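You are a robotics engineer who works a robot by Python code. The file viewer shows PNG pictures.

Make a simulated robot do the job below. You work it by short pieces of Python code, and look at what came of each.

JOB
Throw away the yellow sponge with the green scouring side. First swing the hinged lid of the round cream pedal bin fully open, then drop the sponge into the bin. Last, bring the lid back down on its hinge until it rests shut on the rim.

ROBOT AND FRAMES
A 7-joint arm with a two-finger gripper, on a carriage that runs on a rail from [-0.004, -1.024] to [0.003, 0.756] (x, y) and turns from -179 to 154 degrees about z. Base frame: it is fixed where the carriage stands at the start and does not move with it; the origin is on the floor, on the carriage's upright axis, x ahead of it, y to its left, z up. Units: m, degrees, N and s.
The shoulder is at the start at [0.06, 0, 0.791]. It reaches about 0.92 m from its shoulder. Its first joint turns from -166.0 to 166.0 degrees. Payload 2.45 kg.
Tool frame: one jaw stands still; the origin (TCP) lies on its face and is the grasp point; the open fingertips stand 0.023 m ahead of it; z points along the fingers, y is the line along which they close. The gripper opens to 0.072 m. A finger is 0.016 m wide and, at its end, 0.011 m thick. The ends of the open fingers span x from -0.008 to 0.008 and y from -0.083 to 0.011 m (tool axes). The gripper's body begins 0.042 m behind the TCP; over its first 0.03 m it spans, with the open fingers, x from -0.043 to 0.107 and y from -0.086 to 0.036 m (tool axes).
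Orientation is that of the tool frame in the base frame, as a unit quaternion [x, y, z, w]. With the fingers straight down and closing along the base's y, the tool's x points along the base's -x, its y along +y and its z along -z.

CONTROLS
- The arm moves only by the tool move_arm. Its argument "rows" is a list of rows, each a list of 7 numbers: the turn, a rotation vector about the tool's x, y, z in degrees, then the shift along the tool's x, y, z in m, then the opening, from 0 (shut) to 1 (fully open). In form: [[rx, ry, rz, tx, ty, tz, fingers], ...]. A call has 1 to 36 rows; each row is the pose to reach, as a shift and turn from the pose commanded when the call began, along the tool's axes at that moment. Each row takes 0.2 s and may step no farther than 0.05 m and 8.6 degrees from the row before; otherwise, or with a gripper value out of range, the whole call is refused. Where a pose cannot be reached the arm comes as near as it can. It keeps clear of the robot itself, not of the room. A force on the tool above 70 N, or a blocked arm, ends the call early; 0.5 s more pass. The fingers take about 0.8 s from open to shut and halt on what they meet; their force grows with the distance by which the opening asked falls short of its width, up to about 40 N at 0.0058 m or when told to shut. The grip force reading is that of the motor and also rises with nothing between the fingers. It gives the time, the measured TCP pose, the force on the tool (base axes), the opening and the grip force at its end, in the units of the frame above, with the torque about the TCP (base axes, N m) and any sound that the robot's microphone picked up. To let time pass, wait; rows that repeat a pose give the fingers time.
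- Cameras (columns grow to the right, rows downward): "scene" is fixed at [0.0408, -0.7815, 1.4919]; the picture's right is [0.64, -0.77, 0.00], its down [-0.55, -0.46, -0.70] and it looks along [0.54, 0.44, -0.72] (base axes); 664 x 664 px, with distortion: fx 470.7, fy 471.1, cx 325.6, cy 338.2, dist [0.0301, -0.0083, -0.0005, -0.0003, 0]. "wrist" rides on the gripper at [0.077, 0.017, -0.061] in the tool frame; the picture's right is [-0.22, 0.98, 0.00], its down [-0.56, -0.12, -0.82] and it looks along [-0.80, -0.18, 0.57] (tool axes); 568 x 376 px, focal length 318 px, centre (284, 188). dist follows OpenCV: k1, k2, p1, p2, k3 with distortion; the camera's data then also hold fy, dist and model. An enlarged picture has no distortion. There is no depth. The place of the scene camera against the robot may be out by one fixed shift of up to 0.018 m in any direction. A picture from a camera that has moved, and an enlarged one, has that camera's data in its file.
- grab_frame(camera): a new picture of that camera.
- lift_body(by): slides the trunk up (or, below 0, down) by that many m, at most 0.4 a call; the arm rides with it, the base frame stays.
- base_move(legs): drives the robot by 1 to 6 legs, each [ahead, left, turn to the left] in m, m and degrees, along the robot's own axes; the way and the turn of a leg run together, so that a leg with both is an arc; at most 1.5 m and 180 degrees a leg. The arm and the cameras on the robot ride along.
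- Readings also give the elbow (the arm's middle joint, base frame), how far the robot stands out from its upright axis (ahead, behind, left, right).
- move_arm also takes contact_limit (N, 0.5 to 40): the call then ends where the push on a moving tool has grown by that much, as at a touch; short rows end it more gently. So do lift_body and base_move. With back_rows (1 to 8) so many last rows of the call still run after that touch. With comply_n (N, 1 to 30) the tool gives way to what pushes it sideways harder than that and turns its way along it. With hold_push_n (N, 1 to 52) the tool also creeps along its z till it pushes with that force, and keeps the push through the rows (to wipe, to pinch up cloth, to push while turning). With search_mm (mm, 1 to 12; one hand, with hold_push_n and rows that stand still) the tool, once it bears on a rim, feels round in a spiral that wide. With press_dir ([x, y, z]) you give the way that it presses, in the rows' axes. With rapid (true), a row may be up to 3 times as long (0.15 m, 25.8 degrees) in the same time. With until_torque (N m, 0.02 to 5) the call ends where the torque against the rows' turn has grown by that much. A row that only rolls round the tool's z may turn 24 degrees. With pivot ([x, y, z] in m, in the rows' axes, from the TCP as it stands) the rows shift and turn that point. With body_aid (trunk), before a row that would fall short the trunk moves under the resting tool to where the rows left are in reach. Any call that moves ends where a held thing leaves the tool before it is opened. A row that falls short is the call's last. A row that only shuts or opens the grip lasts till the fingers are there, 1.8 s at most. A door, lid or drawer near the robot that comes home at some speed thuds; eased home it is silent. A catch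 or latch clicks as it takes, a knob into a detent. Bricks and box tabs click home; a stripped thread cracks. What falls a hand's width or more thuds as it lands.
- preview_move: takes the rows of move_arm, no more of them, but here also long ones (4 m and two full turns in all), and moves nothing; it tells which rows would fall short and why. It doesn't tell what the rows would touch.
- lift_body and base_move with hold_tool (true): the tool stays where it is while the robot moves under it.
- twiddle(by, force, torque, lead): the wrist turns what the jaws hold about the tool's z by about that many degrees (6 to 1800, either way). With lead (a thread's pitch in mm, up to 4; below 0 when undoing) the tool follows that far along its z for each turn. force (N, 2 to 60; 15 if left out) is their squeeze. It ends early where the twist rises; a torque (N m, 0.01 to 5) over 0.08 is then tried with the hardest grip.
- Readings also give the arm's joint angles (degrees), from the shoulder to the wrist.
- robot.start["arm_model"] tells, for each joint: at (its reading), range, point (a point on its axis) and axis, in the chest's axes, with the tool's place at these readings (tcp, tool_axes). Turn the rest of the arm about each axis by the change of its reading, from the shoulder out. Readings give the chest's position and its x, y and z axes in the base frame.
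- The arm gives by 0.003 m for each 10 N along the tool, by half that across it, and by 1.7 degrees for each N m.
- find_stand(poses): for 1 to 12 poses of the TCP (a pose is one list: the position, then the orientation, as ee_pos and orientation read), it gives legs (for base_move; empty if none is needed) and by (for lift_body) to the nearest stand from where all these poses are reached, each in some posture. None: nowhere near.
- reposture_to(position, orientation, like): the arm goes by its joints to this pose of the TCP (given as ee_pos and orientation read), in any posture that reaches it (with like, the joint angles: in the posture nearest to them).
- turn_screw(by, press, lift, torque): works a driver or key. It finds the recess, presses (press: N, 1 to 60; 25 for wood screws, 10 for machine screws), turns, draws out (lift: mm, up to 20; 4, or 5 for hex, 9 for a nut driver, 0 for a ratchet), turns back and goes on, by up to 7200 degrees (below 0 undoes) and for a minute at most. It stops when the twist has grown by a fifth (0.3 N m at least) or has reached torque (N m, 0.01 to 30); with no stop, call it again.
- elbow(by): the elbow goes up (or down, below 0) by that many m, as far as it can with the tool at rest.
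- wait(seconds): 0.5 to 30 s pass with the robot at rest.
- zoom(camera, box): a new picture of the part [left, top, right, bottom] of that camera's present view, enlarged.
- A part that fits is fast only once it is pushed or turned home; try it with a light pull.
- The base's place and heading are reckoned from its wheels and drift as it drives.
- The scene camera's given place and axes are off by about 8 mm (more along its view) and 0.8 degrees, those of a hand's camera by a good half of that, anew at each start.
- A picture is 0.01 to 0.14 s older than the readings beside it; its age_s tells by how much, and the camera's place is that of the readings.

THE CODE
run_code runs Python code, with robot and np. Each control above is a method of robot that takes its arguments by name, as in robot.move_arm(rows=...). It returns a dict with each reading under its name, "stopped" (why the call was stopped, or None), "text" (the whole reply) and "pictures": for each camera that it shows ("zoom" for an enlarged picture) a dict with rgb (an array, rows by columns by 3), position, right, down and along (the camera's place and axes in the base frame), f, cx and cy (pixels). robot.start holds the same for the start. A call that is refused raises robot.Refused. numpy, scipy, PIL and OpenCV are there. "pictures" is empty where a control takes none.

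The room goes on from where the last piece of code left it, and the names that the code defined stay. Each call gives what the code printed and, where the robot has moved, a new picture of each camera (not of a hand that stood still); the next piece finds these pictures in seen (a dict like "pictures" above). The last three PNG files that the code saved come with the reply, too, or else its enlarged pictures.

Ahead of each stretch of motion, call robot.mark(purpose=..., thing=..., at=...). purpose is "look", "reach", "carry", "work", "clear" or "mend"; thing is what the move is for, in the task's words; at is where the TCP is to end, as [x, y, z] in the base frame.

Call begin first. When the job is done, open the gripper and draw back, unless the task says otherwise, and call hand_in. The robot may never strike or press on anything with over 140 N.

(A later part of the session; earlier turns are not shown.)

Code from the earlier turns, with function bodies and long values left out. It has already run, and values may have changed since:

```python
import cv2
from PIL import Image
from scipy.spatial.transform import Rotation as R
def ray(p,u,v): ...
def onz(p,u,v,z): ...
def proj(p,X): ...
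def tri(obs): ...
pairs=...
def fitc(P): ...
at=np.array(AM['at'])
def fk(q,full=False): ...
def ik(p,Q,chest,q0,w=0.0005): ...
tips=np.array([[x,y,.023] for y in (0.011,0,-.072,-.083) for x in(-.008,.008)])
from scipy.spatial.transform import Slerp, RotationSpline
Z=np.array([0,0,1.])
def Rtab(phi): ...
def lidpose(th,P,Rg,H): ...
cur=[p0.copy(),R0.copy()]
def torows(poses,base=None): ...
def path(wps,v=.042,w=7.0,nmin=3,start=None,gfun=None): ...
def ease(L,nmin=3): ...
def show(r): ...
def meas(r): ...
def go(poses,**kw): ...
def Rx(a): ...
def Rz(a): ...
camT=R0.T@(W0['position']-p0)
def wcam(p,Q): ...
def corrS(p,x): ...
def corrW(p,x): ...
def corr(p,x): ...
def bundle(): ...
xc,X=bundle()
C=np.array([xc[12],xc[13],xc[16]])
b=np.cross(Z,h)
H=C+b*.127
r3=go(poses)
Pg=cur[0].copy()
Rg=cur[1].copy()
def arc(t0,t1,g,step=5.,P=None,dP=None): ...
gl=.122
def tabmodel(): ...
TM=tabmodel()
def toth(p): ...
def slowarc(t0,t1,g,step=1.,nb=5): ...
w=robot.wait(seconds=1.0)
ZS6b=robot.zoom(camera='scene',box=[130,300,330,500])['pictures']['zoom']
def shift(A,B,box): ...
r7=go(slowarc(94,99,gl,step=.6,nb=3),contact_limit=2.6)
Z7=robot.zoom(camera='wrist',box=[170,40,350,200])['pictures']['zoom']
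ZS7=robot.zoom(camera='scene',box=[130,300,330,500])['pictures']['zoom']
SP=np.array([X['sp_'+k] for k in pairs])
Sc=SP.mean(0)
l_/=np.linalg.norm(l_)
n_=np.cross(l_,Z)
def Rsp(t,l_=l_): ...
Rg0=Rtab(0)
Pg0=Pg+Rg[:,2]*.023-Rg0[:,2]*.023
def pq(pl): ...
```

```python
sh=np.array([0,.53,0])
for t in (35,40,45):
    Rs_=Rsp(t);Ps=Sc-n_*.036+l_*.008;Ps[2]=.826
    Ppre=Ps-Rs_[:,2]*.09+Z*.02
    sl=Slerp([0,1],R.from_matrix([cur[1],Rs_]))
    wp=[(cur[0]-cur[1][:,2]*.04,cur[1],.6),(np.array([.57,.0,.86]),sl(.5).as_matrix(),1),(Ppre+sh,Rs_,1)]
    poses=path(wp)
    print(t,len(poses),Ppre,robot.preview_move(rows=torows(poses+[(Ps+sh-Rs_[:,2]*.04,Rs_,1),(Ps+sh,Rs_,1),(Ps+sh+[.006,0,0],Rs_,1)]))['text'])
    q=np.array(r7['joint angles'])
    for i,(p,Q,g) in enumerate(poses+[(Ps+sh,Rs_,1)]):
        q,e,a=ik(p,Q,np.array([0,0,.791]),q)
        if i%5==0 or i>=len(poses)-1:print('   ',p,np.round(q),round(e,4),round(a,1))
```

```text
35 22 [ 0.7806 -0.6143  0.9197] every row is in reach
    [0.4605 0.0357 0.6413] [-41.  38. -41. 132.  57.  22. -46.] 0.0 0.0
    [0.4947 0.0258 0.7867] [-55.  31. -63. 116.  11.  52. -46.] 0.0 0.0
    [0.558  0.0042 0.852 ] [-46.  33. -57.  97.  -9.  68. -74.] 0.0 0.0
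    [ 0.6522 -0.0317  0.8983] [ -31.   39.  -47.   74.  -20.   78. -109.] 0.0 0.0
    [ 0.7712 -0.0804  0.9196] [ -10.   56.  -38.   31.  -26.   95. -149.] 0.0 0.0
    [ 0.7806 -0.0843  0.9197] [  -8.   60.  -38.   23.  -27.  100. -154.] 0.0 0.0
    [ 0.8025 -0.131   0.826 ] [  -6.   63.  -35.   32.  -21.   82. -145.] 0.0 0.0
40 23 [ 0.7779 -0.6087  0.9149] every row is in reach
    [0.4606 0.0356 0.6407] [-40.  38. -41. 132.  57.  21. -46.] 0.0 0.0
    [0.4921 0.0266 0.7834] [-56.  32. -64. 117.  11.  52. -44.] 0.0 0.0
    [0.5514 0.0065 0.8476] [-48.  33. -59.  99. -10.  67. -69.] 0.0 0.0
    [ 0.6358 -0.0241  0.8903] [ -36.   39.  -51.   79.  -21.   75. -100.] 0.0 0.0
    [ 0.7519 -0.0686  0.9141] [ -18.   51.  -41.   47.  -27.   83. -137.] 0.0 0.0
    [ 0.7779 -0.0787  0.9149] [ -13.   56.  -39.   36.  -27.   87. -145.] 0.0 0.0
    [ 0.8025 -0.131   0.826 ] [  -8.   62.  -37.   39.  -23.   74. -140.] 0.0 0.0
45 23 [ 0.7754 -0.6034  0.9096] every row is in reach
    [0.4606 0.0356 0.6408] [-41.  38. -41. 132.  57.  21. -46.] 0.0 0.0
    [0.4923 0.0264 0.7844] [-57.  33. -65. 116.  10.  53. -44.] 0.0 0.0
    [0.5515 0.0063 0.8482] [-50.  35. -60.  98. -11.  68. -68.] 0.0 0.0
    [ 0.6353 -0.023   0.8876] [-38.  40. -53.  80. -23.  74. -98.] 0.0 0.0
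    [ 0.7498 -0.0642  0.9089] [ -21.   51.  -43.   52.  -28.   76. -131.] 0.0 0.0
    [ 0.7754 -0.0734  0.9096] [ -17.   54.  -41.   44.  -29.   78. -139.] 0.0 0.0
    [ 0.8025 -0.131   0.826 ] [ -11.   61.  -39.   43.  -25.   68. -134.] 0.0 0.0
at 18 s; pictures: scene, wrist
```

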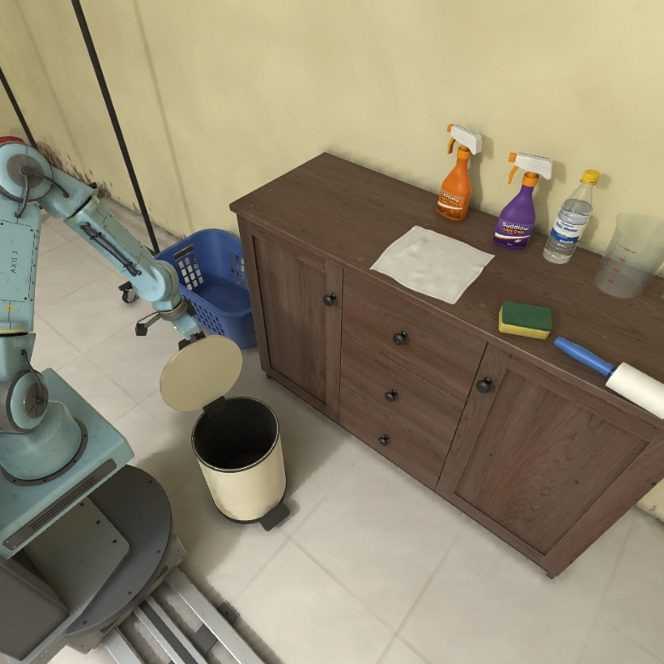

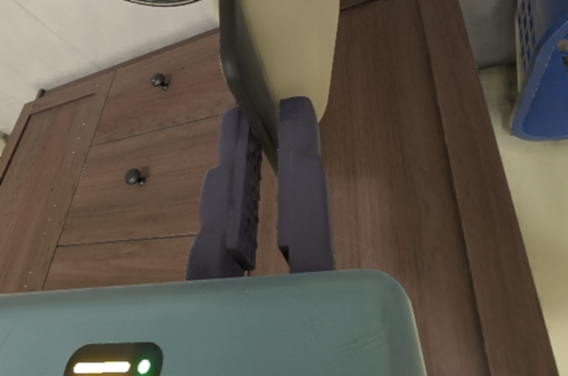

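```python
Rs_=Rsp(40);Ps=Sc-n_*.036+l_*.008;Ps[2]=.826
Ppre=Ps-Rs_[:,2]*.055+Z*.038
pa,Ra=cur[0].copy(),cur[1].copy()
sl=Slerp([0,1],R.from_matrix([Ra,Rs_]))
wp=[(pa-Ra[:,2]*.04+Ra[:,1]*.002,Ra,.65),(np.array([.57,.0,.86]),sl(.5).as_matrix(),1),(Ppre+sh,Rs_,1)]
poses=[(pa,Ra,.35)]+path(wp,start=(pa,Ra,.35))
pv=robot.preview_move(rows=torows(poses))['text'];print(pv,proj(wcam(Ppre,Rs_),SP))
assert pv.startswith('every')
robot.mark(purpose='reach',thing='yellow sponge with the green scouring side',at=[float(x) for x in Ps])
r8=go(poses)
ZS8=robot.zoom(camera='scene',box=[130,300,330,500])['pictures']['zoom']
print('rim',shift(ZS6b,ZS8,(190,440,510,590)),'lid',shift(ZS6b,ZS8,(80,200,390,380)))
assert not r8['stopped'] and r8['ee_pos'][2]>.89
r9=robot.base_move(legs=[[-.002,-.53,0]]);show(r9);cur[0],cur[1]=meas(r9)
```

```text
every row is in reach [[299.7396 152.6478]
 [188.3772 162.6536]
 [144.1894 -21.4884]
 [268.4568 -48.4426]]
{'stopped': None, 'clock': 23.3, 'ee_pos': [0.7891, -0.1017, 0.9069], 'orientation': [0.792, -0.506, 0.288, 0.184], 'ft_force': [0.4, -0.7, 0.3], 'ft_torque': [-0.02, 0.02, 0.0], 'gripper_width': 0.0711, 'finger_force': 0.1, 'joint angles': [-8.5, 58.5, -35.1, 29.5, -30.8, 89.2, -146.3], 'elbow': [0.4235, 0.0303, 0.9751], 'chest position': [-0.0002, 0.0002, 0.7912], 'robot x, y, heading': [-0.0019, -0.0036, 0.3]}
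  extra {"joints allow a turn about the tool's z of": [340.0, -30.0]}
  off aim mm [ 1.6112 -2.688   0.7676] deg [ 0.0306  0.0143 -0.3406]
rim (array([ 0.0257, -0.0364], dtype=float32), 1.0) lid (array([ 0.0591, -0.0413], dtype=float32), 0.999)
{'stopped': None, 'clock': 26.5, 'ee_pos': [0.7876, -0.6275, 0.9056], 'orientation': [0.792, -0.506, 0.288, 0.185], 'ft_force': [-0.1, -0.2, -0.2], 'ft_torque': [-0.01, -0.02, 0.01], 'gripper_width': 0.0711, 'finger_force': 0.0, 'joint angles': [-8.6, 58.5, -35.1, 29.7, -30.7, 89.0, -146.1], 'elbow': [0.4195, -0.4956, 0.9756], 'chest position': [-0.0015, -0.5299, 0.7917], 'robot x, y, heading': [-0.0005, -0.5295, 0.3]}
at 26 s; pictures: scene, wrist, 069_zoom.png
```

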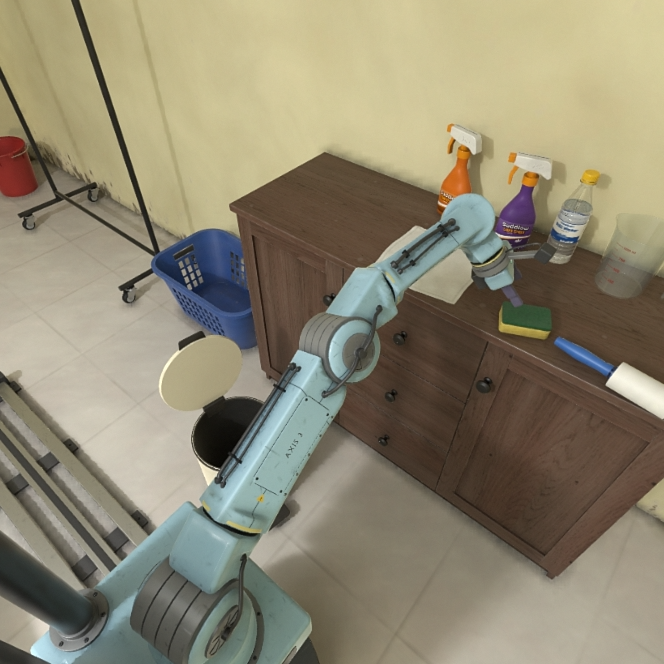

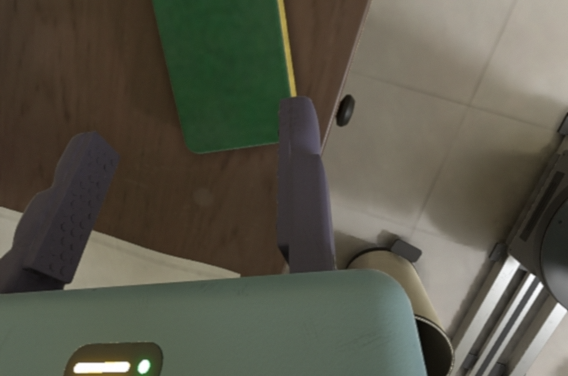

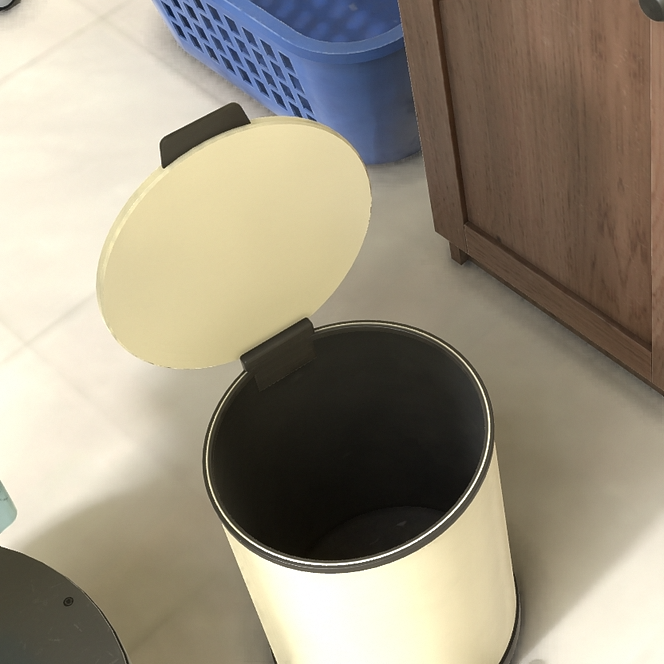

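```python
W9=seen['wrist'];p9,Q9=meas(r9)
Z9=robot.zoom(camera='wrist',box=[70,0,400,218])['pictures']['zoom']
Zc=corr(Z9,xc)
im=np.clip((Z9['rgb']/255.)**.7*255,0,255).astype(np.uint8).copy()
cv2.polylines(im,[np.round(proj(Zc,SP)).astype(np.int32)],True,(255,0,0),1)
cv2.circle(im,tuple(np.round(proj(Zc,X['spot'])[0]).astype(int)),3,(255,0,0),1)
Image.fromarray(im).resize((1136,752),Image.BICUBIC).save('sp.png')
a=Z9['rgb'].astype(int);m=(a[...,1]>a[...,0]+8)
for zt in (.826,.83):
  for v in (10,60,110,150,200):
    u=np.where(m[v,:450])[0];A=onz(Zc,u.min()-.5,v,zt-.002)-Sc;B=onz(Zc,u.max()+.5,v,zt-.007)-Sc
    print(zt,v,u.min(),u.max(),'far',round(A@n_,4),round(A@l_,4),'near',round(B@n_,4),round(B@l_,4))
print(Zc['position']-Sc,(Zc['position']-Sc)@n_)
ZS9=robot.zoom(camera='scene',box=[460,240,570,350])['pictures']['zoom']
Image.fromarray(ZS9['rgb']).save('sp2.png')
print(proj(corr(ZS9,xc),tips@Q9.T+p9))
```

```text
0.826 10 143 358 far 0.0358 -0.0378 near -0.0312 -0.025
0.826 60 155 365 far 0.0359 -0.0231 near -0.0309 -0.0108
0.826 110 167 372 far 0.036 -0.0078 near -0.0306 0.0042
0.826 150 176 378 far 0.0363 0.0049 near -0.0305 0.0166
0.826 200 187 358 far 0.0368 0.0214 near -0.0212 0.0312
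0.83 10 143 358 far 0.0339 -0.0364 near -0.0317 -0.024
0.83 60 155 365 far 0.034 -0.022 near -0.0314 -0.01
0.83 110 167 372 far 0.0341 -0.007 near -0.0311 0.0046
0.83 150 176 378 far 0.0344 0.0054 near -0.031 0.0168
0.83 200 187 358 far 0.0349 0.0215 near -0.0219 0.0311
[-0.0586  0.0012  0.1758] -0.05253565948431706
[[339.5189 409.5077]
 [389.6375 392.0447]
 [339.0671 386.8423]
 [388.7732 369.2792]
 [336.2804 247.0441]
 [383.446  228.9509]
 [335.879  226.9086]
 [382.6792 208.7514]]
at 26 s; pictures: sp.png, sp2.png
```

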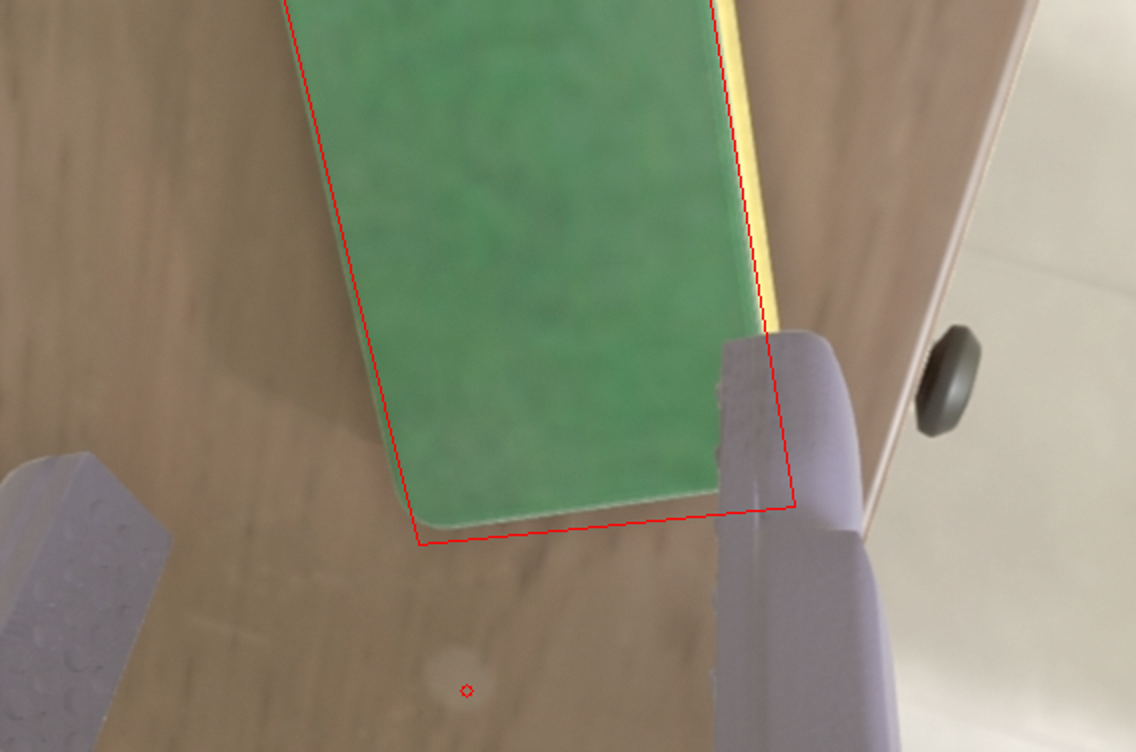

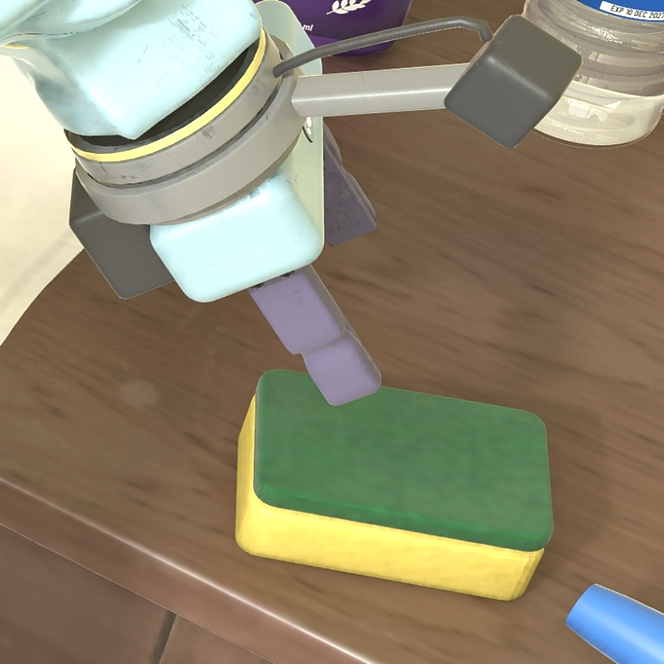

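```python
Sc2=Sc+n_*.0015-l_*.002
l2=l_+n_*.015;l2/=np.linalg.norm(l2);n2=np.cross(l2,Z)
Rs_=Rsp(40,l2);Ps=Sc2-n2*.0357+l2*.008;Ps[2]=.828
Pm=Ps+Z*.030+l2*.010
poses=path([(Pm,Rs_,1)],v=.02)
print(robot.preview_move(rows=torows(poses+[(Ps,Rs_,1)]))['text'])
robot.mark(purpose='reach',thing='yellow sponge with the green scouring side',at=[float(x) for x in Ps])
r10=go(poses);p10,Q10=meas(r10)
Z10=robot.zoom(camera='wrist',box=[50,0,380,218])['pictures']['zoom'];Zc=corr(Z10,xc)
a=Z10['rgb'].astype(int);m=(a[...,1]>a[...,0]+8)
for zt in (.827,.83):
  for v in (10,60,110,150):
    u=np.where(m[v,:480])[0]
    if len(u)==0: continue
    A=Q10.T@(onz(Zc,u.min()-.5,v,zt-.002)-p10);B=Q10.T@(onz(Zc,u.max()+.5,v,zt-.007)-p10)
    print(zt,v,u.min(),u.max(),'far',A,'near',B)
```

```text
every row is in reach
{'stopped': None, 'clock': 27.8, 'ee_pos': [0.8006, -0.6518, 0.8585], 'orientation': [0.79, -0.509, 0.287, 0.185], 'ft_force': [0.3, 0.4, -0.3], 'ft_torque': [-0.01, -0.01, -0.02], 'gripper_width': 0.0711, 'finger_force': 0.0, 'joint angles': [-6.4, 61.8, -33.7, 30.9, -29.0, 83.1, -142.5], 'elbow': [0.4295, -0.5074, 0.9567], 'chest position': [-0.0014, -0.5304, 0.7917], 'robot x, y, heading': [-0.0004, -0.5299, 0.3]}
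  extra {"joints allow a turn about the tool's z of": [330.0, -30.0]}
  off aim mm [-0.1817  0.5981  0.5   ] deg [0.0549 0.0333 0.0764]
0.827 10 117 374 far [ 0.0316 -0.0639  0.0702] near [ 0.0202 -0.0042  0.0671]
0.827 60 100 381 far [ 0.0244 -0.0716  0.0641] near [ 0.012  -0.0045  0.0603]
0.827 110 114 389 far [ 0.0156 -0.0716  0.0567] near [ 0.0035 -0.0045  0.0531]
0.827 150 125 396 far [ 0.0083 -0.0717  0.0506] near [-0.0036 -0.0043  0.0472]
0.83 10 117 374 far [ 0.0327 -0.0621  0.0672] near [ 0.0214 -0.0038  0.0642]
0.83 60 100 381 far [ 0.0256 -0.0697  0.0612] near [ 0.0135 -0.004   0.0576]
0.83 110 114 389 far [ 0.017  -0.0696  0.054 ] near [ 0.0052 -0.004   0.0506]
0.83 150 125 396 far [ 0.0099 -0.0697  0.048 ] near [-0.0018 -0.0039  0.0448]
at 28 s; pictures: scene, wrist, 076_zoom.png
```

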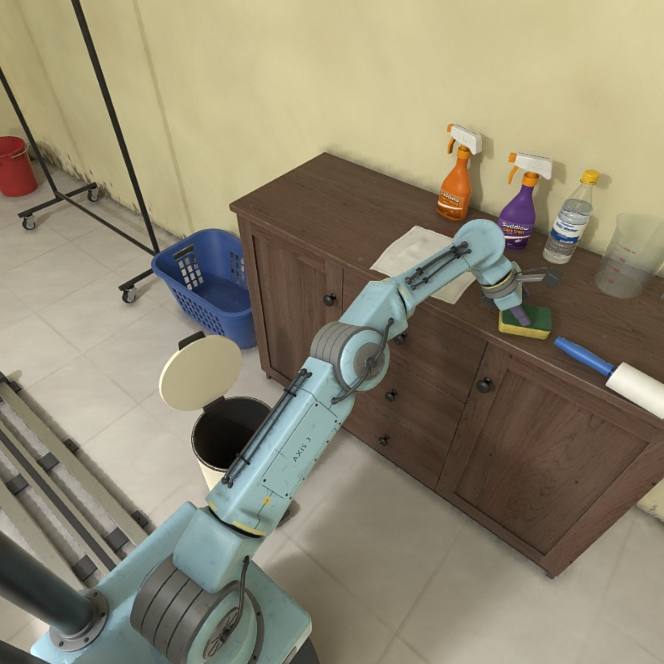

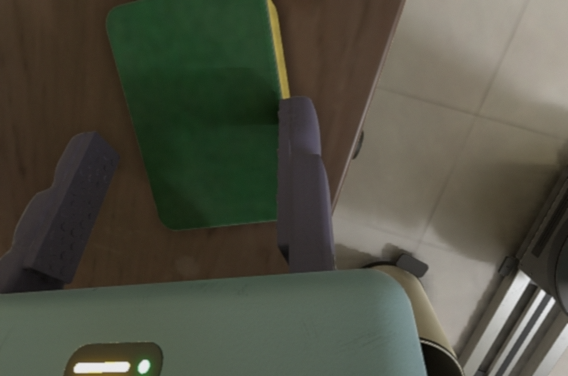

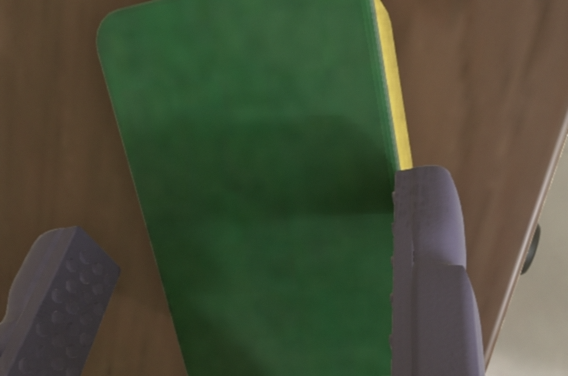

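```python
for uv in ((76,226),(121,267),(395,172)):
    o,d=ray(Zc,*uv);o=Q10.T@(o-p10);d=Q10.T@d;print(o+d*(.023-o[2])/d[2])
Ps=Ps+n2*.0012
r11=go(path([(Ps,Rs_,1)],v=.008),contact_limit=4)
if not r11['stopped']:
    Pc=Ps+n2*.002
    r12=go([(Pc,Rs_,.9),(Pc,Rs_,.82),(Pc,Rs_,.82)])
ZS12=robot.zoom(camera='scene',box=[465,255,575,365])['pictures']['zoom']
```

```text
[ 0.0098 -0.0735  0.023 ]
[-0.0045 -0.0724  0.023 ]
[ 0.0095 -0.0014  0.023 ]
{'stopped': None, 'clock': 29.7, 'ee_pos': [0.8066, -0.6612, 0.8296], 'orientation': [0.79, -0.509, 0.287, 0.185], 'ft_force': [0.0, -0.5, 0.5], 'ft_torque': [-0.02, 0.03, -0.01], 'gripper_width': 0.0711, 'finger_force': 0.1, 'joint angles': [-5.9, 63.3, -32.8, 33.1, -28.1, 78.6, -139.8], 'elbow': [0.4337, -0.5096, 0.9474], 'chest position': [-0.0015, -0.5304, 0.7917], 'robot x, y, heading': [-0.0004, -0.5299, 0.3]}
  extra {"joints allow a turn about the tool's z of": [330.0, -30.0]}
  off aim mm [ 0.6045 -0.1847  1.6   ] deg [0.0549 0.0333 0.0764]
{'stopped': None, 'clock': 30.4, 'ee_pos': [0.8074, -0.6599, 0.8279], 'orientation': [0.79, -0.508, 0.288, 0.185], 'ft_force': [0.6, -0.1, 2.2], 'ft_torque': [0.04, -0.05, 0.05], 'gripper_width': 0.0579, 'finger_force': 4.2, 'joint angles': [-5.9, 63.5, -32.8, 32.8, -28.1, 78.6, -139.6], 'elbow': [0.4367, -0.5103, 0.9439], 'chest position': [-0.0015, -0.5304, 0.7918], 'robot x, y, heading': [-0.0004, -0.5299, 0.3]}
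  extra {'mean force': [0.72, 0.11, 1.09], "joints allow a turn about the tool's z of": [330.0, -30.0]}
  off aim mm [-0.4178  0.2912 -0.1   ] deg [-0.0364 -0.0359  0.1882]
at 30 s; pictures: scene, wrist, 080_zoom.png
```

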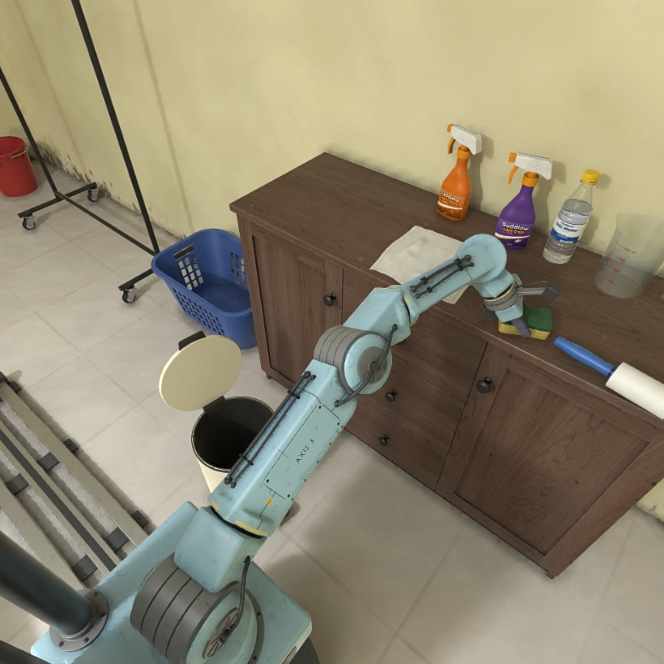

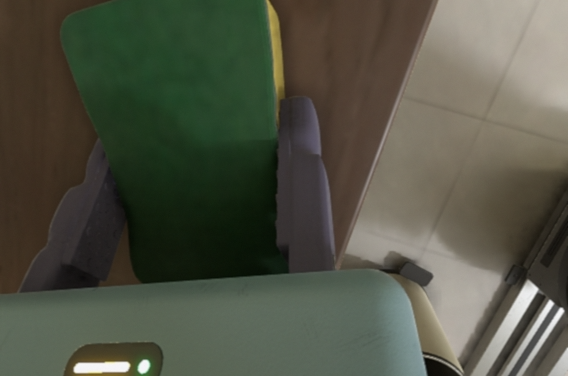

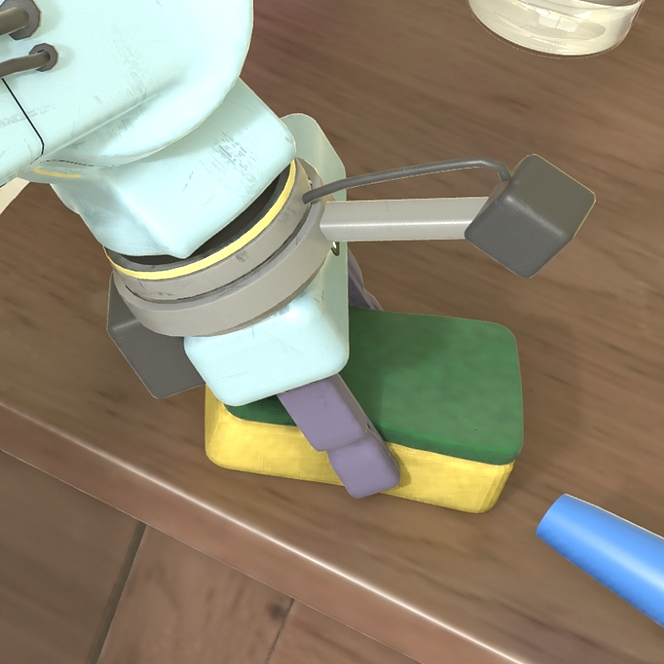

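```python
spT=cur[1].T@(np.array([Sc2[0],Sc2[1],.815])-n2*.005-cur[0]);print('sponge in tool',spT)
def seq(phi):
    Rr=Rtab(phi);Pr=Pg+Rg[:,2]*.023-Rr[:,2]*.023
    Po,Ro=lidpose(94,Pr,Rr,H)
    Rd=lidpose(80,Pr,Rr,H)[1]
    Pd=np.array([C[0],C[1],.345])-b*.015-Rd@spT
    sl=Slerp([0,1],R.from_matrix([cur[1],Rd]))
    wp=[(cur[0]+Z*.045-cur[1][:,2]*.02-np.array([.015,0,0]),cur[1],.77),(np.array([.62,-.50,.85]),sl(.3).as_matrix(),.77),(Pd+[.015,-.045,.17],sl(.9).as_matrix(),.77),(Pd,Rd,.77)]
    A=path(wp,v=.046,w=8)
    B=path([(Po+Z*.0-b*.085,Ro,.5),(Po-Ro[:,2]*.04-b*.03,Ro,.5),(Po-Ro[:,2]*.03+Ro[:,1]*.008,Ro,.4)],start=(Pd,Rd,1))
    Cc=[(*lidpose(a,Pr,Rr,H),gl) for a in np.linspace(94,0,13)]
    D=[(Pr-Rr[:,2]*.05,Rr,.5)]
    return A,B,Cc,D
for by,phi in ((-.53,0),(-.53,10),(-.3,0),(-.3,10),(0,10)):
    A,B,Cc,D=seq(phi);d=np.array([0,-.53-by,0])
    rows=A[3::4]+[A[-1]]+B[3::4]+[B[-1]]+Cc+D
    rows=[(p+(d if i>1 else 0),Q,g) for i,(p,Q,g) in enumerate(rows)]
    print(by,phi,len(A),len(B),robot.preview_move(rows=torows(rows))['text'])
    q=np.array(r12['joint angles']);al=A+B+Cc+D
    for i,(p,Q,g) in enumerate(al):
        q,e,a=ik(p,Q,np.array([0,-.53+(by+.53)*min(1,i/20),.791]),q)
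        if i in(len(A)//2,len(A)-1) or (i>=len(A)+len(B) and (i-len(A)-len(B))%2==0):print('   ',i,p,np.round(q),round(e,4),round(a,1))
```

```text
sponge in tool [-0.0022 -0.0275  0.0151]
-0.53 0 24 12 every row is in reach
    12 [ 0.5214 -0.3254  0.7418] [-56.  44. -46.  95.   2.  75. -54.] 0.0 0.0
    23 [ 0.4358 -0.1088  0.3646] [-67.  83. -32.  85.  78.  39. -18.] 0.0 0.0
    36 [0.4673 0.0332 0.6286] [-70.  77. -53.  44.  22.  95.  18.] 0.0 0.0
    38 [ 0.4524 -0.0419  0.6257] [-77.  63. -50.  85.  49.  63.   0.] 0.0 0.0
    40 [ 0.4383 -0.1134  0.6023] [-73.  57. -45. 108.  84.  55. -39.] 0.0 0.0
    42 [ 0.4259 -0.1761  0.56  ] [-65.  61. -40. 122. 104.  77. -80.] 0.0 0.0
    44 [ 0.4161 -0.2252  0.5021] [ -50.   72.  -28.  125.  102.  105. -113.] 0.0 0.0
    46 [ 0.4098 -0.2572  0.4328] [ -32.   85.  -14.  117.   87.  123. -140.] 0.0 0.0
    48 [ 0.4073 -0.2696  0.3573] [ -20.  101.   -4.   98.   72.  130. -151.] 0.0 0.0
-0.53 10 25 12 every row is in reach
    12 [ 0.5294 -0.3446  0.7572] [-56.  40. -47.  98.   1.  66. -54.] 0.0 0.0
    24 [ 0.4333 -0.1082  0.364 ] [-67.  81. -26.  89.  90.  21. -21.] 0.0 0.0
    37 [0.4634 0.0339 0.6282] [-76.  76. -57.  51.  23.  84.  23.] 0.0 0.0
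    39 [ 0.4485 -0.041   0.6254] [-82.  62. -51.  89.  51.  51.   7.] 0.0 0.0
    41 [ 0.4344 -0.1125  0.602 ] [-81.  59. -49. 112.  97.  48. -41.] 0.0 0.0
    43 [ 0.422  -0.1751  0.5598] [-75.  66. -47. 127. 117.  79. -79.] 0.0 0.0
    45 [ 0.4123 -0.2241  0.5019] [ -63.   78.  -37.  130.  114.  116. -109.] 0.0 0.0
    47 [ 0.406  -0.2561  0.4327] [ -48.   90.  -24.  121.   95.  146. -143.] 0.0 0.0
    49 [ 0.4035 -0.2685  0.3573] [ -29.  103.   -8.  102.   75.  152. -163.] 0.0 0.0
-0.3 0 24 12 every row is in reach
    12 [ 0.5214 -0.3254  0.7418] [-45.  38. -47. 105.   2.  65. -64.] 0.0 0.0
    23 [ 0.4358 -0.1088  0.3646] [-44.  78. -24. 113. 109.  40. -80.] 0.0 0.0
    36 [0.4673 0.0332 0.6286] [-73.  58. -52.  99.  34.  63.  -7.] 0.0 0.0
    38 [ 0.4524 -0.0419  0.6257] [-63.  48. -45. 118.  61.  49. -36.] 0.0 0.0
    40 [ 0.4383 -0.1134  0.6023] [-47.  48. -39. 131.  84.  60. -79.] 0.0 0.0
    42 [ 0.4259 -0.1761  0.56  ] [ -25.   56.  -29.  135.   84.   80. -113.] 0.0 0.0
    44 [ 0.4161 -0.2252  0.5021] [  -3.   69.  -18.  130.   73.   93. -133.] 0.0 0.0
    46 [ 0.4098 -0.2572  0.4328] [  12.   84.  -10.  115.   59.  101. -141.] 0.0 0.0
    48 [ 0.4073 -0.2696  0.3573] [  22.  100.   -3.   95.   44.  109. -141.] 0.0 0.0
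-0.3 10 25 12 every row is in reach
    12 [ 0.5294 -0.3446  0.7572] [-43.  35. -47. 108.   2.  57. -64.] 0.0 0.0
    24 [ 0.4333 -0.1082  0.364 ] [-51.  80. -27. 117. 130.  43. -94.] 0.0 0.0
    37 [0.4634 0.0339 0.6282] [-32.  45.  15. 104. 153. -42. -83.] 0.0 0.0
    39 [ 0.4485 -0.041   0.6254] [-26.  37.   9. 124. 138.  -7. -90.] 0.0 0.0
    41 [ 0.4344 -0.1125  0.602 ] [ -18.   39.    1.  137.  130.   30. -111.] 0.0 0.0
    43 [ 0.422  -0.1751  0.5598] [   0.   51.    3.  141.  113.   57. -132.] 0.0 0.0
    45 [ 0.4123 -0.2241  0.5019] [  19.   68.    6.  135.   92.   70. -143.] 0.0 0.0
    47 [ 0.406  -0.2561  0.4327] [  31.   85.    7.  120.   70.   78. -141.] 0.0 0.0
    49 [ 0.4035 -0.2685  0.3573] [  37.  102.    9.  100.   50.   90. -135.] 0.0 0.0
0 10 25 12 would fall short: row 23, 24, 25 (row 23: joint 2, 5, 7 at its end (1 is at the shoulder); short by 0.04 m and 10.0 degrees; another posture of the arm reaches the last pose; with body_aid the robot looks for a place from which the rows are in reach)
    12 [ 0.5294 -0.3446  0.7572] [-20.  34. -44. 107.   3.  51. -83.] 0.0 0.0
    24 [ 0.4333 -0.1082  0.364 ] [ 51.  83.  31. 119.  47. -33. -61.] 0.0 0.0
    37 [0.4634 0.0339 0.6282] [ 22.  40.  38. 131. 110. -35. -78.] 0.0 0.0
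    39 [ 0.4485 -0.041   0.6254] [ 45.  41.  42. 135. 100. -17. -94.] 0.0 0.0
    41 [ 0.4344 -0.1125  0.602 ] [  74.   60.   59.  131.  117.  -24. -126.] 0.0 0.0
    43 [ 0.422  -0.1751  0.5598] [  91.   84.   67.  121.  136.  -42. -151.] 0.0 0.0
    45 [ 0.4123 -0.2241  0.5019] [  98.  101.   69.  105.  153.  -61. -167.] 0.0 0.0
    47 [ 0.406  -0.2561  0.4327] [  99.  118.   74.   86.  164.  -83. -170.] 0.001 0.9
    49 [ 0.4035 -0.2685  0.3573] [  98.  118.   68.   81.  164.  -79. -172.] 0.0281 19.6
at 30 s; pictures: scene, wrist
```

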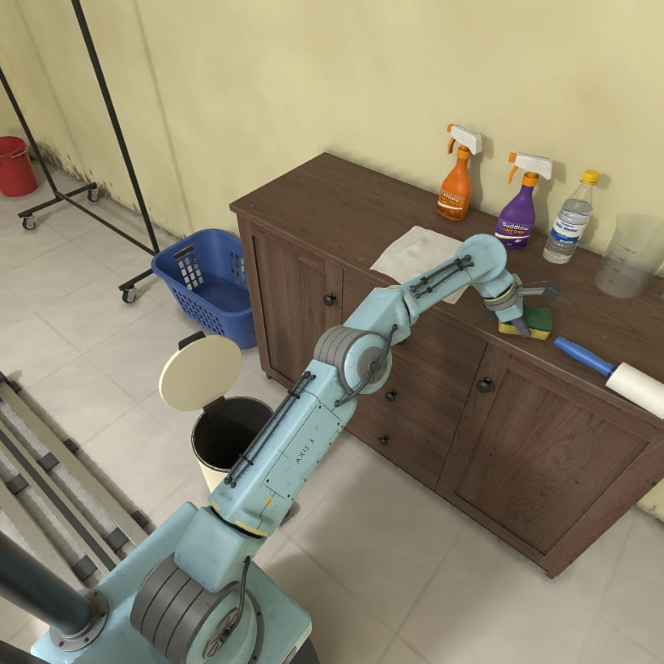

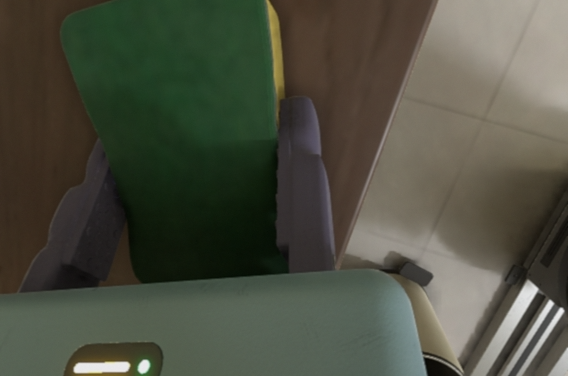

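```python
A,B,Cc,D=seq(0)
hull=np.array([[x,y,z] for x in(-.05,.05) for y in(-.086,.011) for z in(-.02,.055)]+[[x,y,z] for x in(-.06,.11) for y in(-.086,.04) for z in(-.042,-.1)])
cl=[]
for p,Q,g in A[3:]:
    Hh=hull@Q.T+p;cl.append(np.min(np.hypot(np.maximum(.755-Hh[:,0],0),np.maximum(Hh[:,2]-.8,0))))
print(np.round(cl,3))
robot.mark(purpose='carry',thing='yellow sponge with the green scouring side',at=[float(x) for x in A[-1][0]])
r13=go(A)
ZS13=robot.zoom(camera='scene',box=[130,300,330,500])['pictures']['zoom']
```

```text
[0.011 0.007 0.003 0.018 0.042 0.063 0.085 0.096 0.111 0.128 0.143 0.162
 0.182 0.202 0.221 0.238 0.246 0.25  0.253 0.254 0.254]
{'stopped': None, 'clock': 35.7, 'ee_pos': [0.4376, -0.1073, 0.3621], 'orientation': [0.099, 0.991, 0.086, 0.011], 'ft_force': [0.0, 0.0, 0.2], 'ft_torque': [-0.01, -0.01, 0.0], 'gripper_width': 0.0548, 'finger_force': 3.9, 'joint angles': [-66.1, 83.4, -30.7, 84.2, 77.2, 37.8, -16.3], 'elbow': [0.2406, -0.1645, 0.8051], 'chest position': [-0.0014, -0.5304, 0.7914], 'robot x, y, heading': [-0.0004, -0.5299, 0.3]}
  extra {"joints allow a turn about the tool's z of": [190.0, -270.0]}
  off aim mm [ 1.7525  1.5094 -2.5468] deg [-0.1058 -0.258  -0.2337]
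at 36 s; pictures: scene, wrist, 089_zoom.png
```

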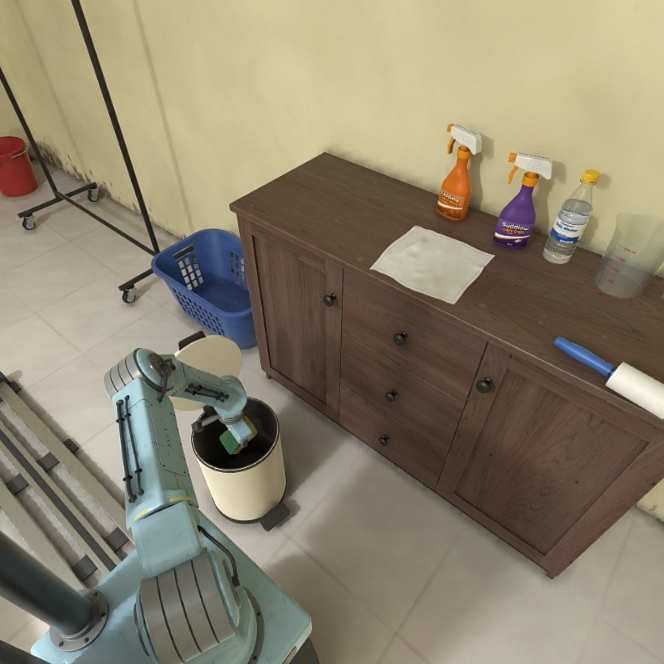

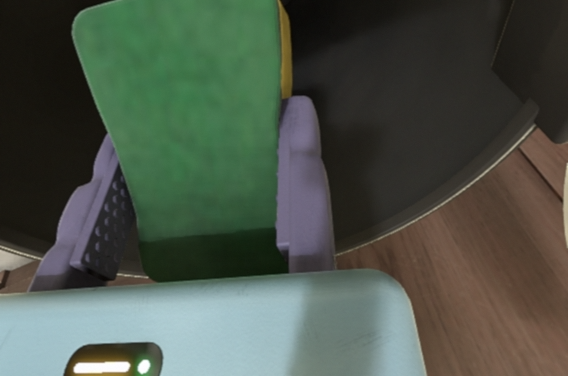

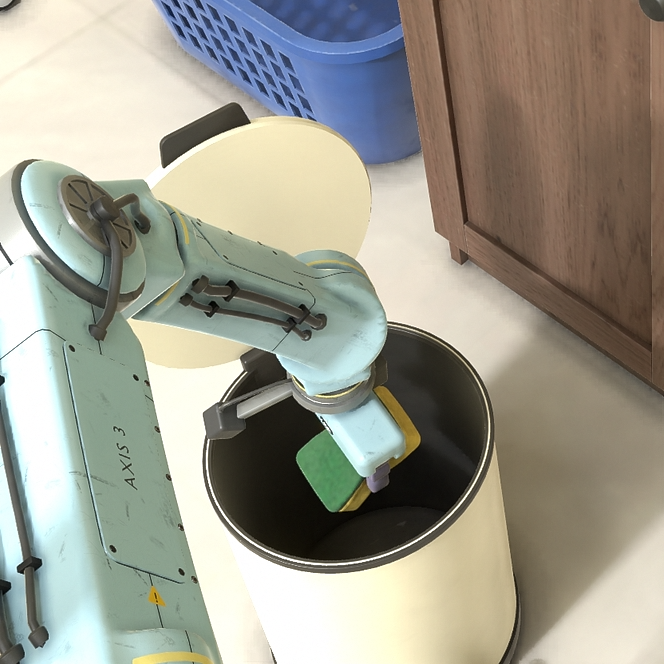

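```python
robot.mark(purpose='clear',thing='yellow sponge with the green scouring side',at=[float(x) for x in cur[0]])
r14=go([(cur[0].copy(),cur[1].copy(),1.)]*2)
ZS14=robot.zoom(camera='scene',box=[180,380,300,500])['pictures']['zoom']
```

```text
{'stopped': None, 'clock': 36.4, 'ee_pos': [0.4374, -0.1082, 0.362], 'orientation': [0.099, 0.991, 0.086, 0.011], 'ft_force': [0.4, -0.9, 0.2], 'ft_torque': [-0.02, 0.01, 0.02], 'gripper_width': 0.0714, 'finger_force': 0.0, 'joint angles': [-66.0, 83.4, -30.7, 84.3, 77.3, 37.8, -16.4], 'elbow': [0.2397, -0.1656, 0.8029], 'chest position': [-0.0014, -0.5304, 0.7913], 'robot x, y, heading': [-0.0004, -0.5299, 0.3]}
  extra {'mean force': [0.16, 0.18, 0.08], "joints allow a turn about the tool's z of": [190.0, -270.0], 'heard': 'thud'}
  off aim mm [-0.2 -0.9 -0.1] deg [0. 0. 0.]
at 36 s; pictures: scene, wrist, 092_zoom.png
```

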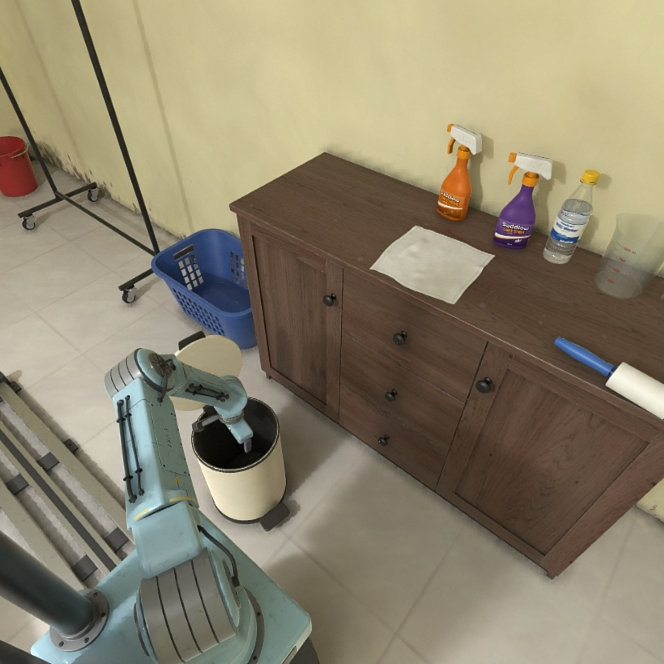

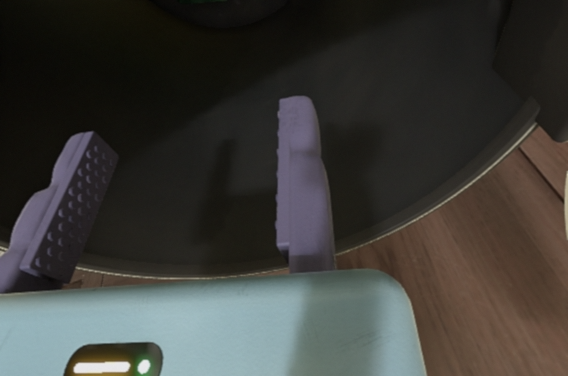

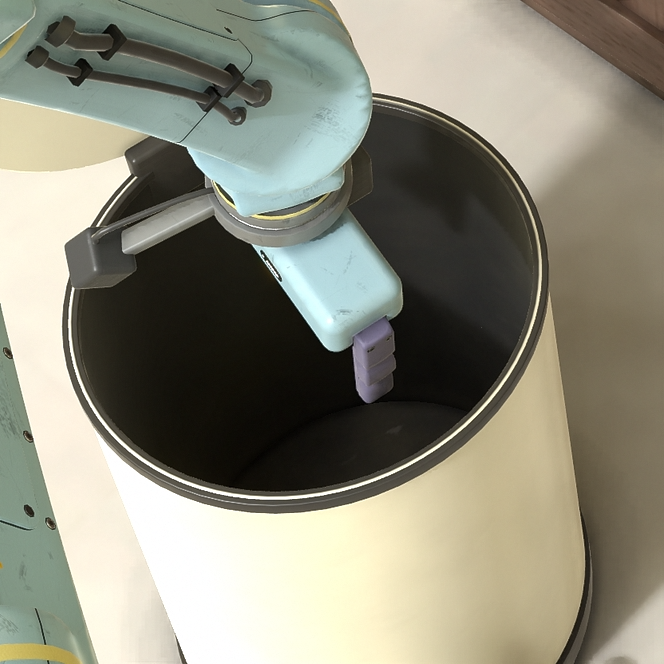

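```python
zz=robot.zoom(camera='wrist',box=[140,0,300,50])['pictures']['zoom']
Rr=Rtab(0);Pr=Pg+Rg[:,2]*.023-Rr[:,2]*.023
Po,Ro=lidpose(93.9,Pr,Rr,H)
B=path([(Po-b*.095-Z*.015,lidpose(88,Pr,Rr,H)[1],.5),(Po-Ro[:,2]*.036-b*.035,lidpose(92,Pr,Rr,H)[1],.42),(Po-Ro[:,2]*.028+Ro[:,1]*.006,Ro,.36)])
pv=robot.preview_move(rows=torows(B+[(Po,Ro,.3)]+Cc[1:]+D))['text'];print(pv);assert pv.startswith('every')
robot.mark(purpose='reach',thing='lid of the pedal bin',at=[float(x) for x in Po])
r15=go(B);p15,Q15=meas(r15)
Z15=robot.zoom(camera='wrist',box=[150,0,370,160])['pictures']['zoom']
ZS15=robot.zoom(camera='scene',box=[130,300,330,500])['pictures']['zoom']
def overlay(Zi,th,name):
    im=np.clip((Zi['rgb']/255.)**.6*255,0,255).astype(np.uint8).copy()
    for t in TM:
        P=np.array([lidpose(th,a,Rg,H)[0] for a in t])
        cv2.polylines(im,[np.round(proj(corr(Zi,xc),P)).astype(np.int32)],False,(255,0,0),1)
    Image.fromarray(im).save(name)
Image.fromarray(np.clip((zz['rgb']/255.)**.6*255,0,255).astype(np.uint8)).save('inbin.png')
overlay(Z15,93.6,'ov.png');Image.fromarray(ZS15['rgb']).save('sc.png')
```

```text
every row is in reach
{'stopped': None, 'clock': 39.3, 'ee_pos': [0.4661, 0.0397, 0.6577], 'orientation': [0.096, 0.995, -0.034, -0.002], 'ft_force': [0.4, -0.1, -0.1], 'ft_torque': [0.03, 0.02, 0.0], 'gripper_width': 0.0268, 'finger_force': 0.1, 'joint angles': [-67.9, 74.8, -50.2, 39.3, 16.1, 98.7, 19.7], 'elbow': [0.2336, -0.1754, 0.8758], 'chest position': [-0.0011, -0.5308, 0.7909], 'robot x, y, heading': [-0.0005, -0.5299, 0.3]}
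  extra {"joints allow a turn about the tool's z of": [170.0, -210.0]}
  off aim mm [-2.6421 -0.7555  1.5668] deg [-0.0282 -0.1432  0.183 ]
at 39 s; pictures: scene, wrist, inbin.png, ov.png, sc.png
```

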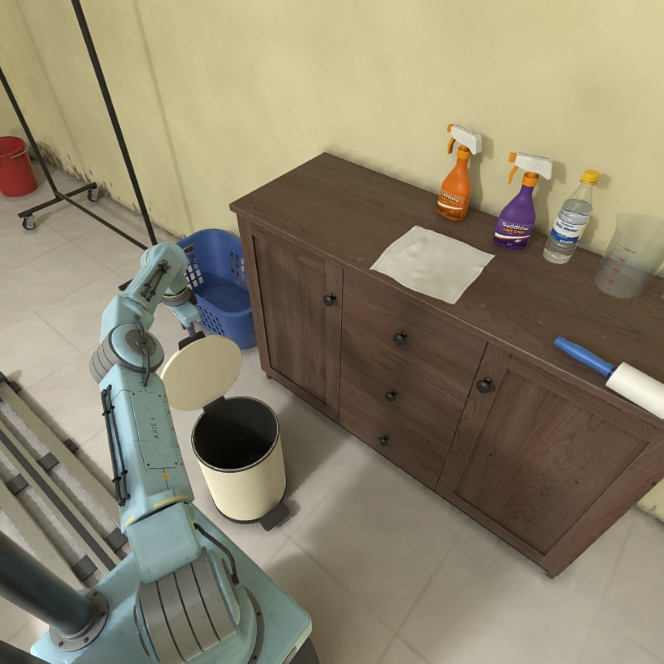

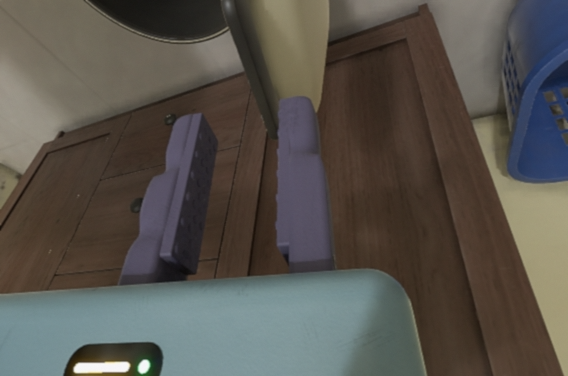

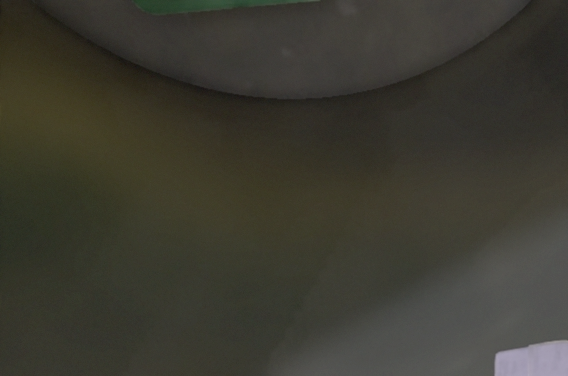

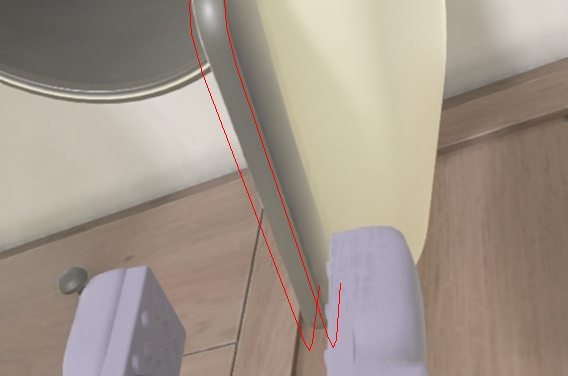

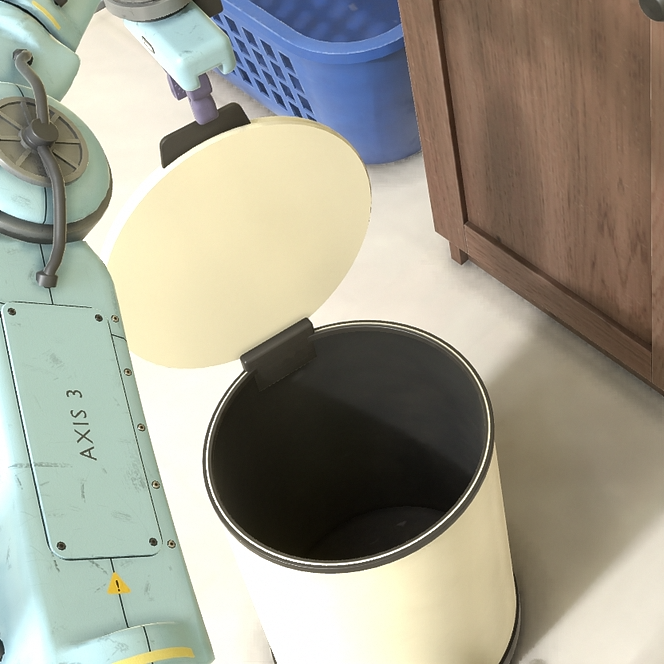

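```python
Z15b=robot.zoom(camera='wrist',box=[150,0,380,152])['pictures']['zoom']
def ov(Zi,th,off):
    im=np.clip((Zi['rgb']/255.)**.6*255,0,255).astype(np.uint8).copy()
    im=cv2.resize(im,None,fx=2,fy=2,interpolation=cv2.INTER_CUBIC)
    for t in TM:
        P=np.array([lidpose(th,a,Rg,H)[0] for a in t])+off
        cv2.polylines(im,[np.round(2*proj(corr(Zi,xc),P)).astype(np.int32)],False,(255,0,0),1)
    return im[:,300:800]
Image.fromarray(np.hstack([ov(Z7,93.6,0),ov(Z15b,93.6,0),ov(Z15b,93.6,Ro[:,2]*.004)])).save('cmp.png')
P=np.array([lidpose(93.6,a,Rg,H)[0] for a in TM[1][[2,4]]]);c=corr(Z15b,xc)
for k in range(3):print(k,(proj(c,P+Ro[:,k]*.001)-proj(c,P)).ravel())
print(fk(np.array(r15['joint angles']))[0]+r15['chest position'],p15,fk(np.array(r7['joint angles']))[0]+r7['chest position'],r7['ee_pos'])
print(Q15.T@(Z15b['position']-p15),meas(r7)[1].T@(Z7['position']-meas(r7)[0]),camT)
```

```text
0 [-2.9301 -7.821  -1.3381 -3.5304]
1 [ 7.3718 -1.6644  5.1391 -0.7433]
2 [ 0.9121 -3.9984  0.1699 -3.9474]
[0.4697 0.0369 0.6561] [0.4661 0.0397 0.6577] [0.4634 0.0335 0.6279] [0.4632, 0.0339, 0.6277]
[ 0.0756  0.0176 -0.0593] [ 0.0751  0.0169 -0.0608] [ 0.0758  0.0165 -0.0603]
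at 39 s; pictures: cmp.png
```

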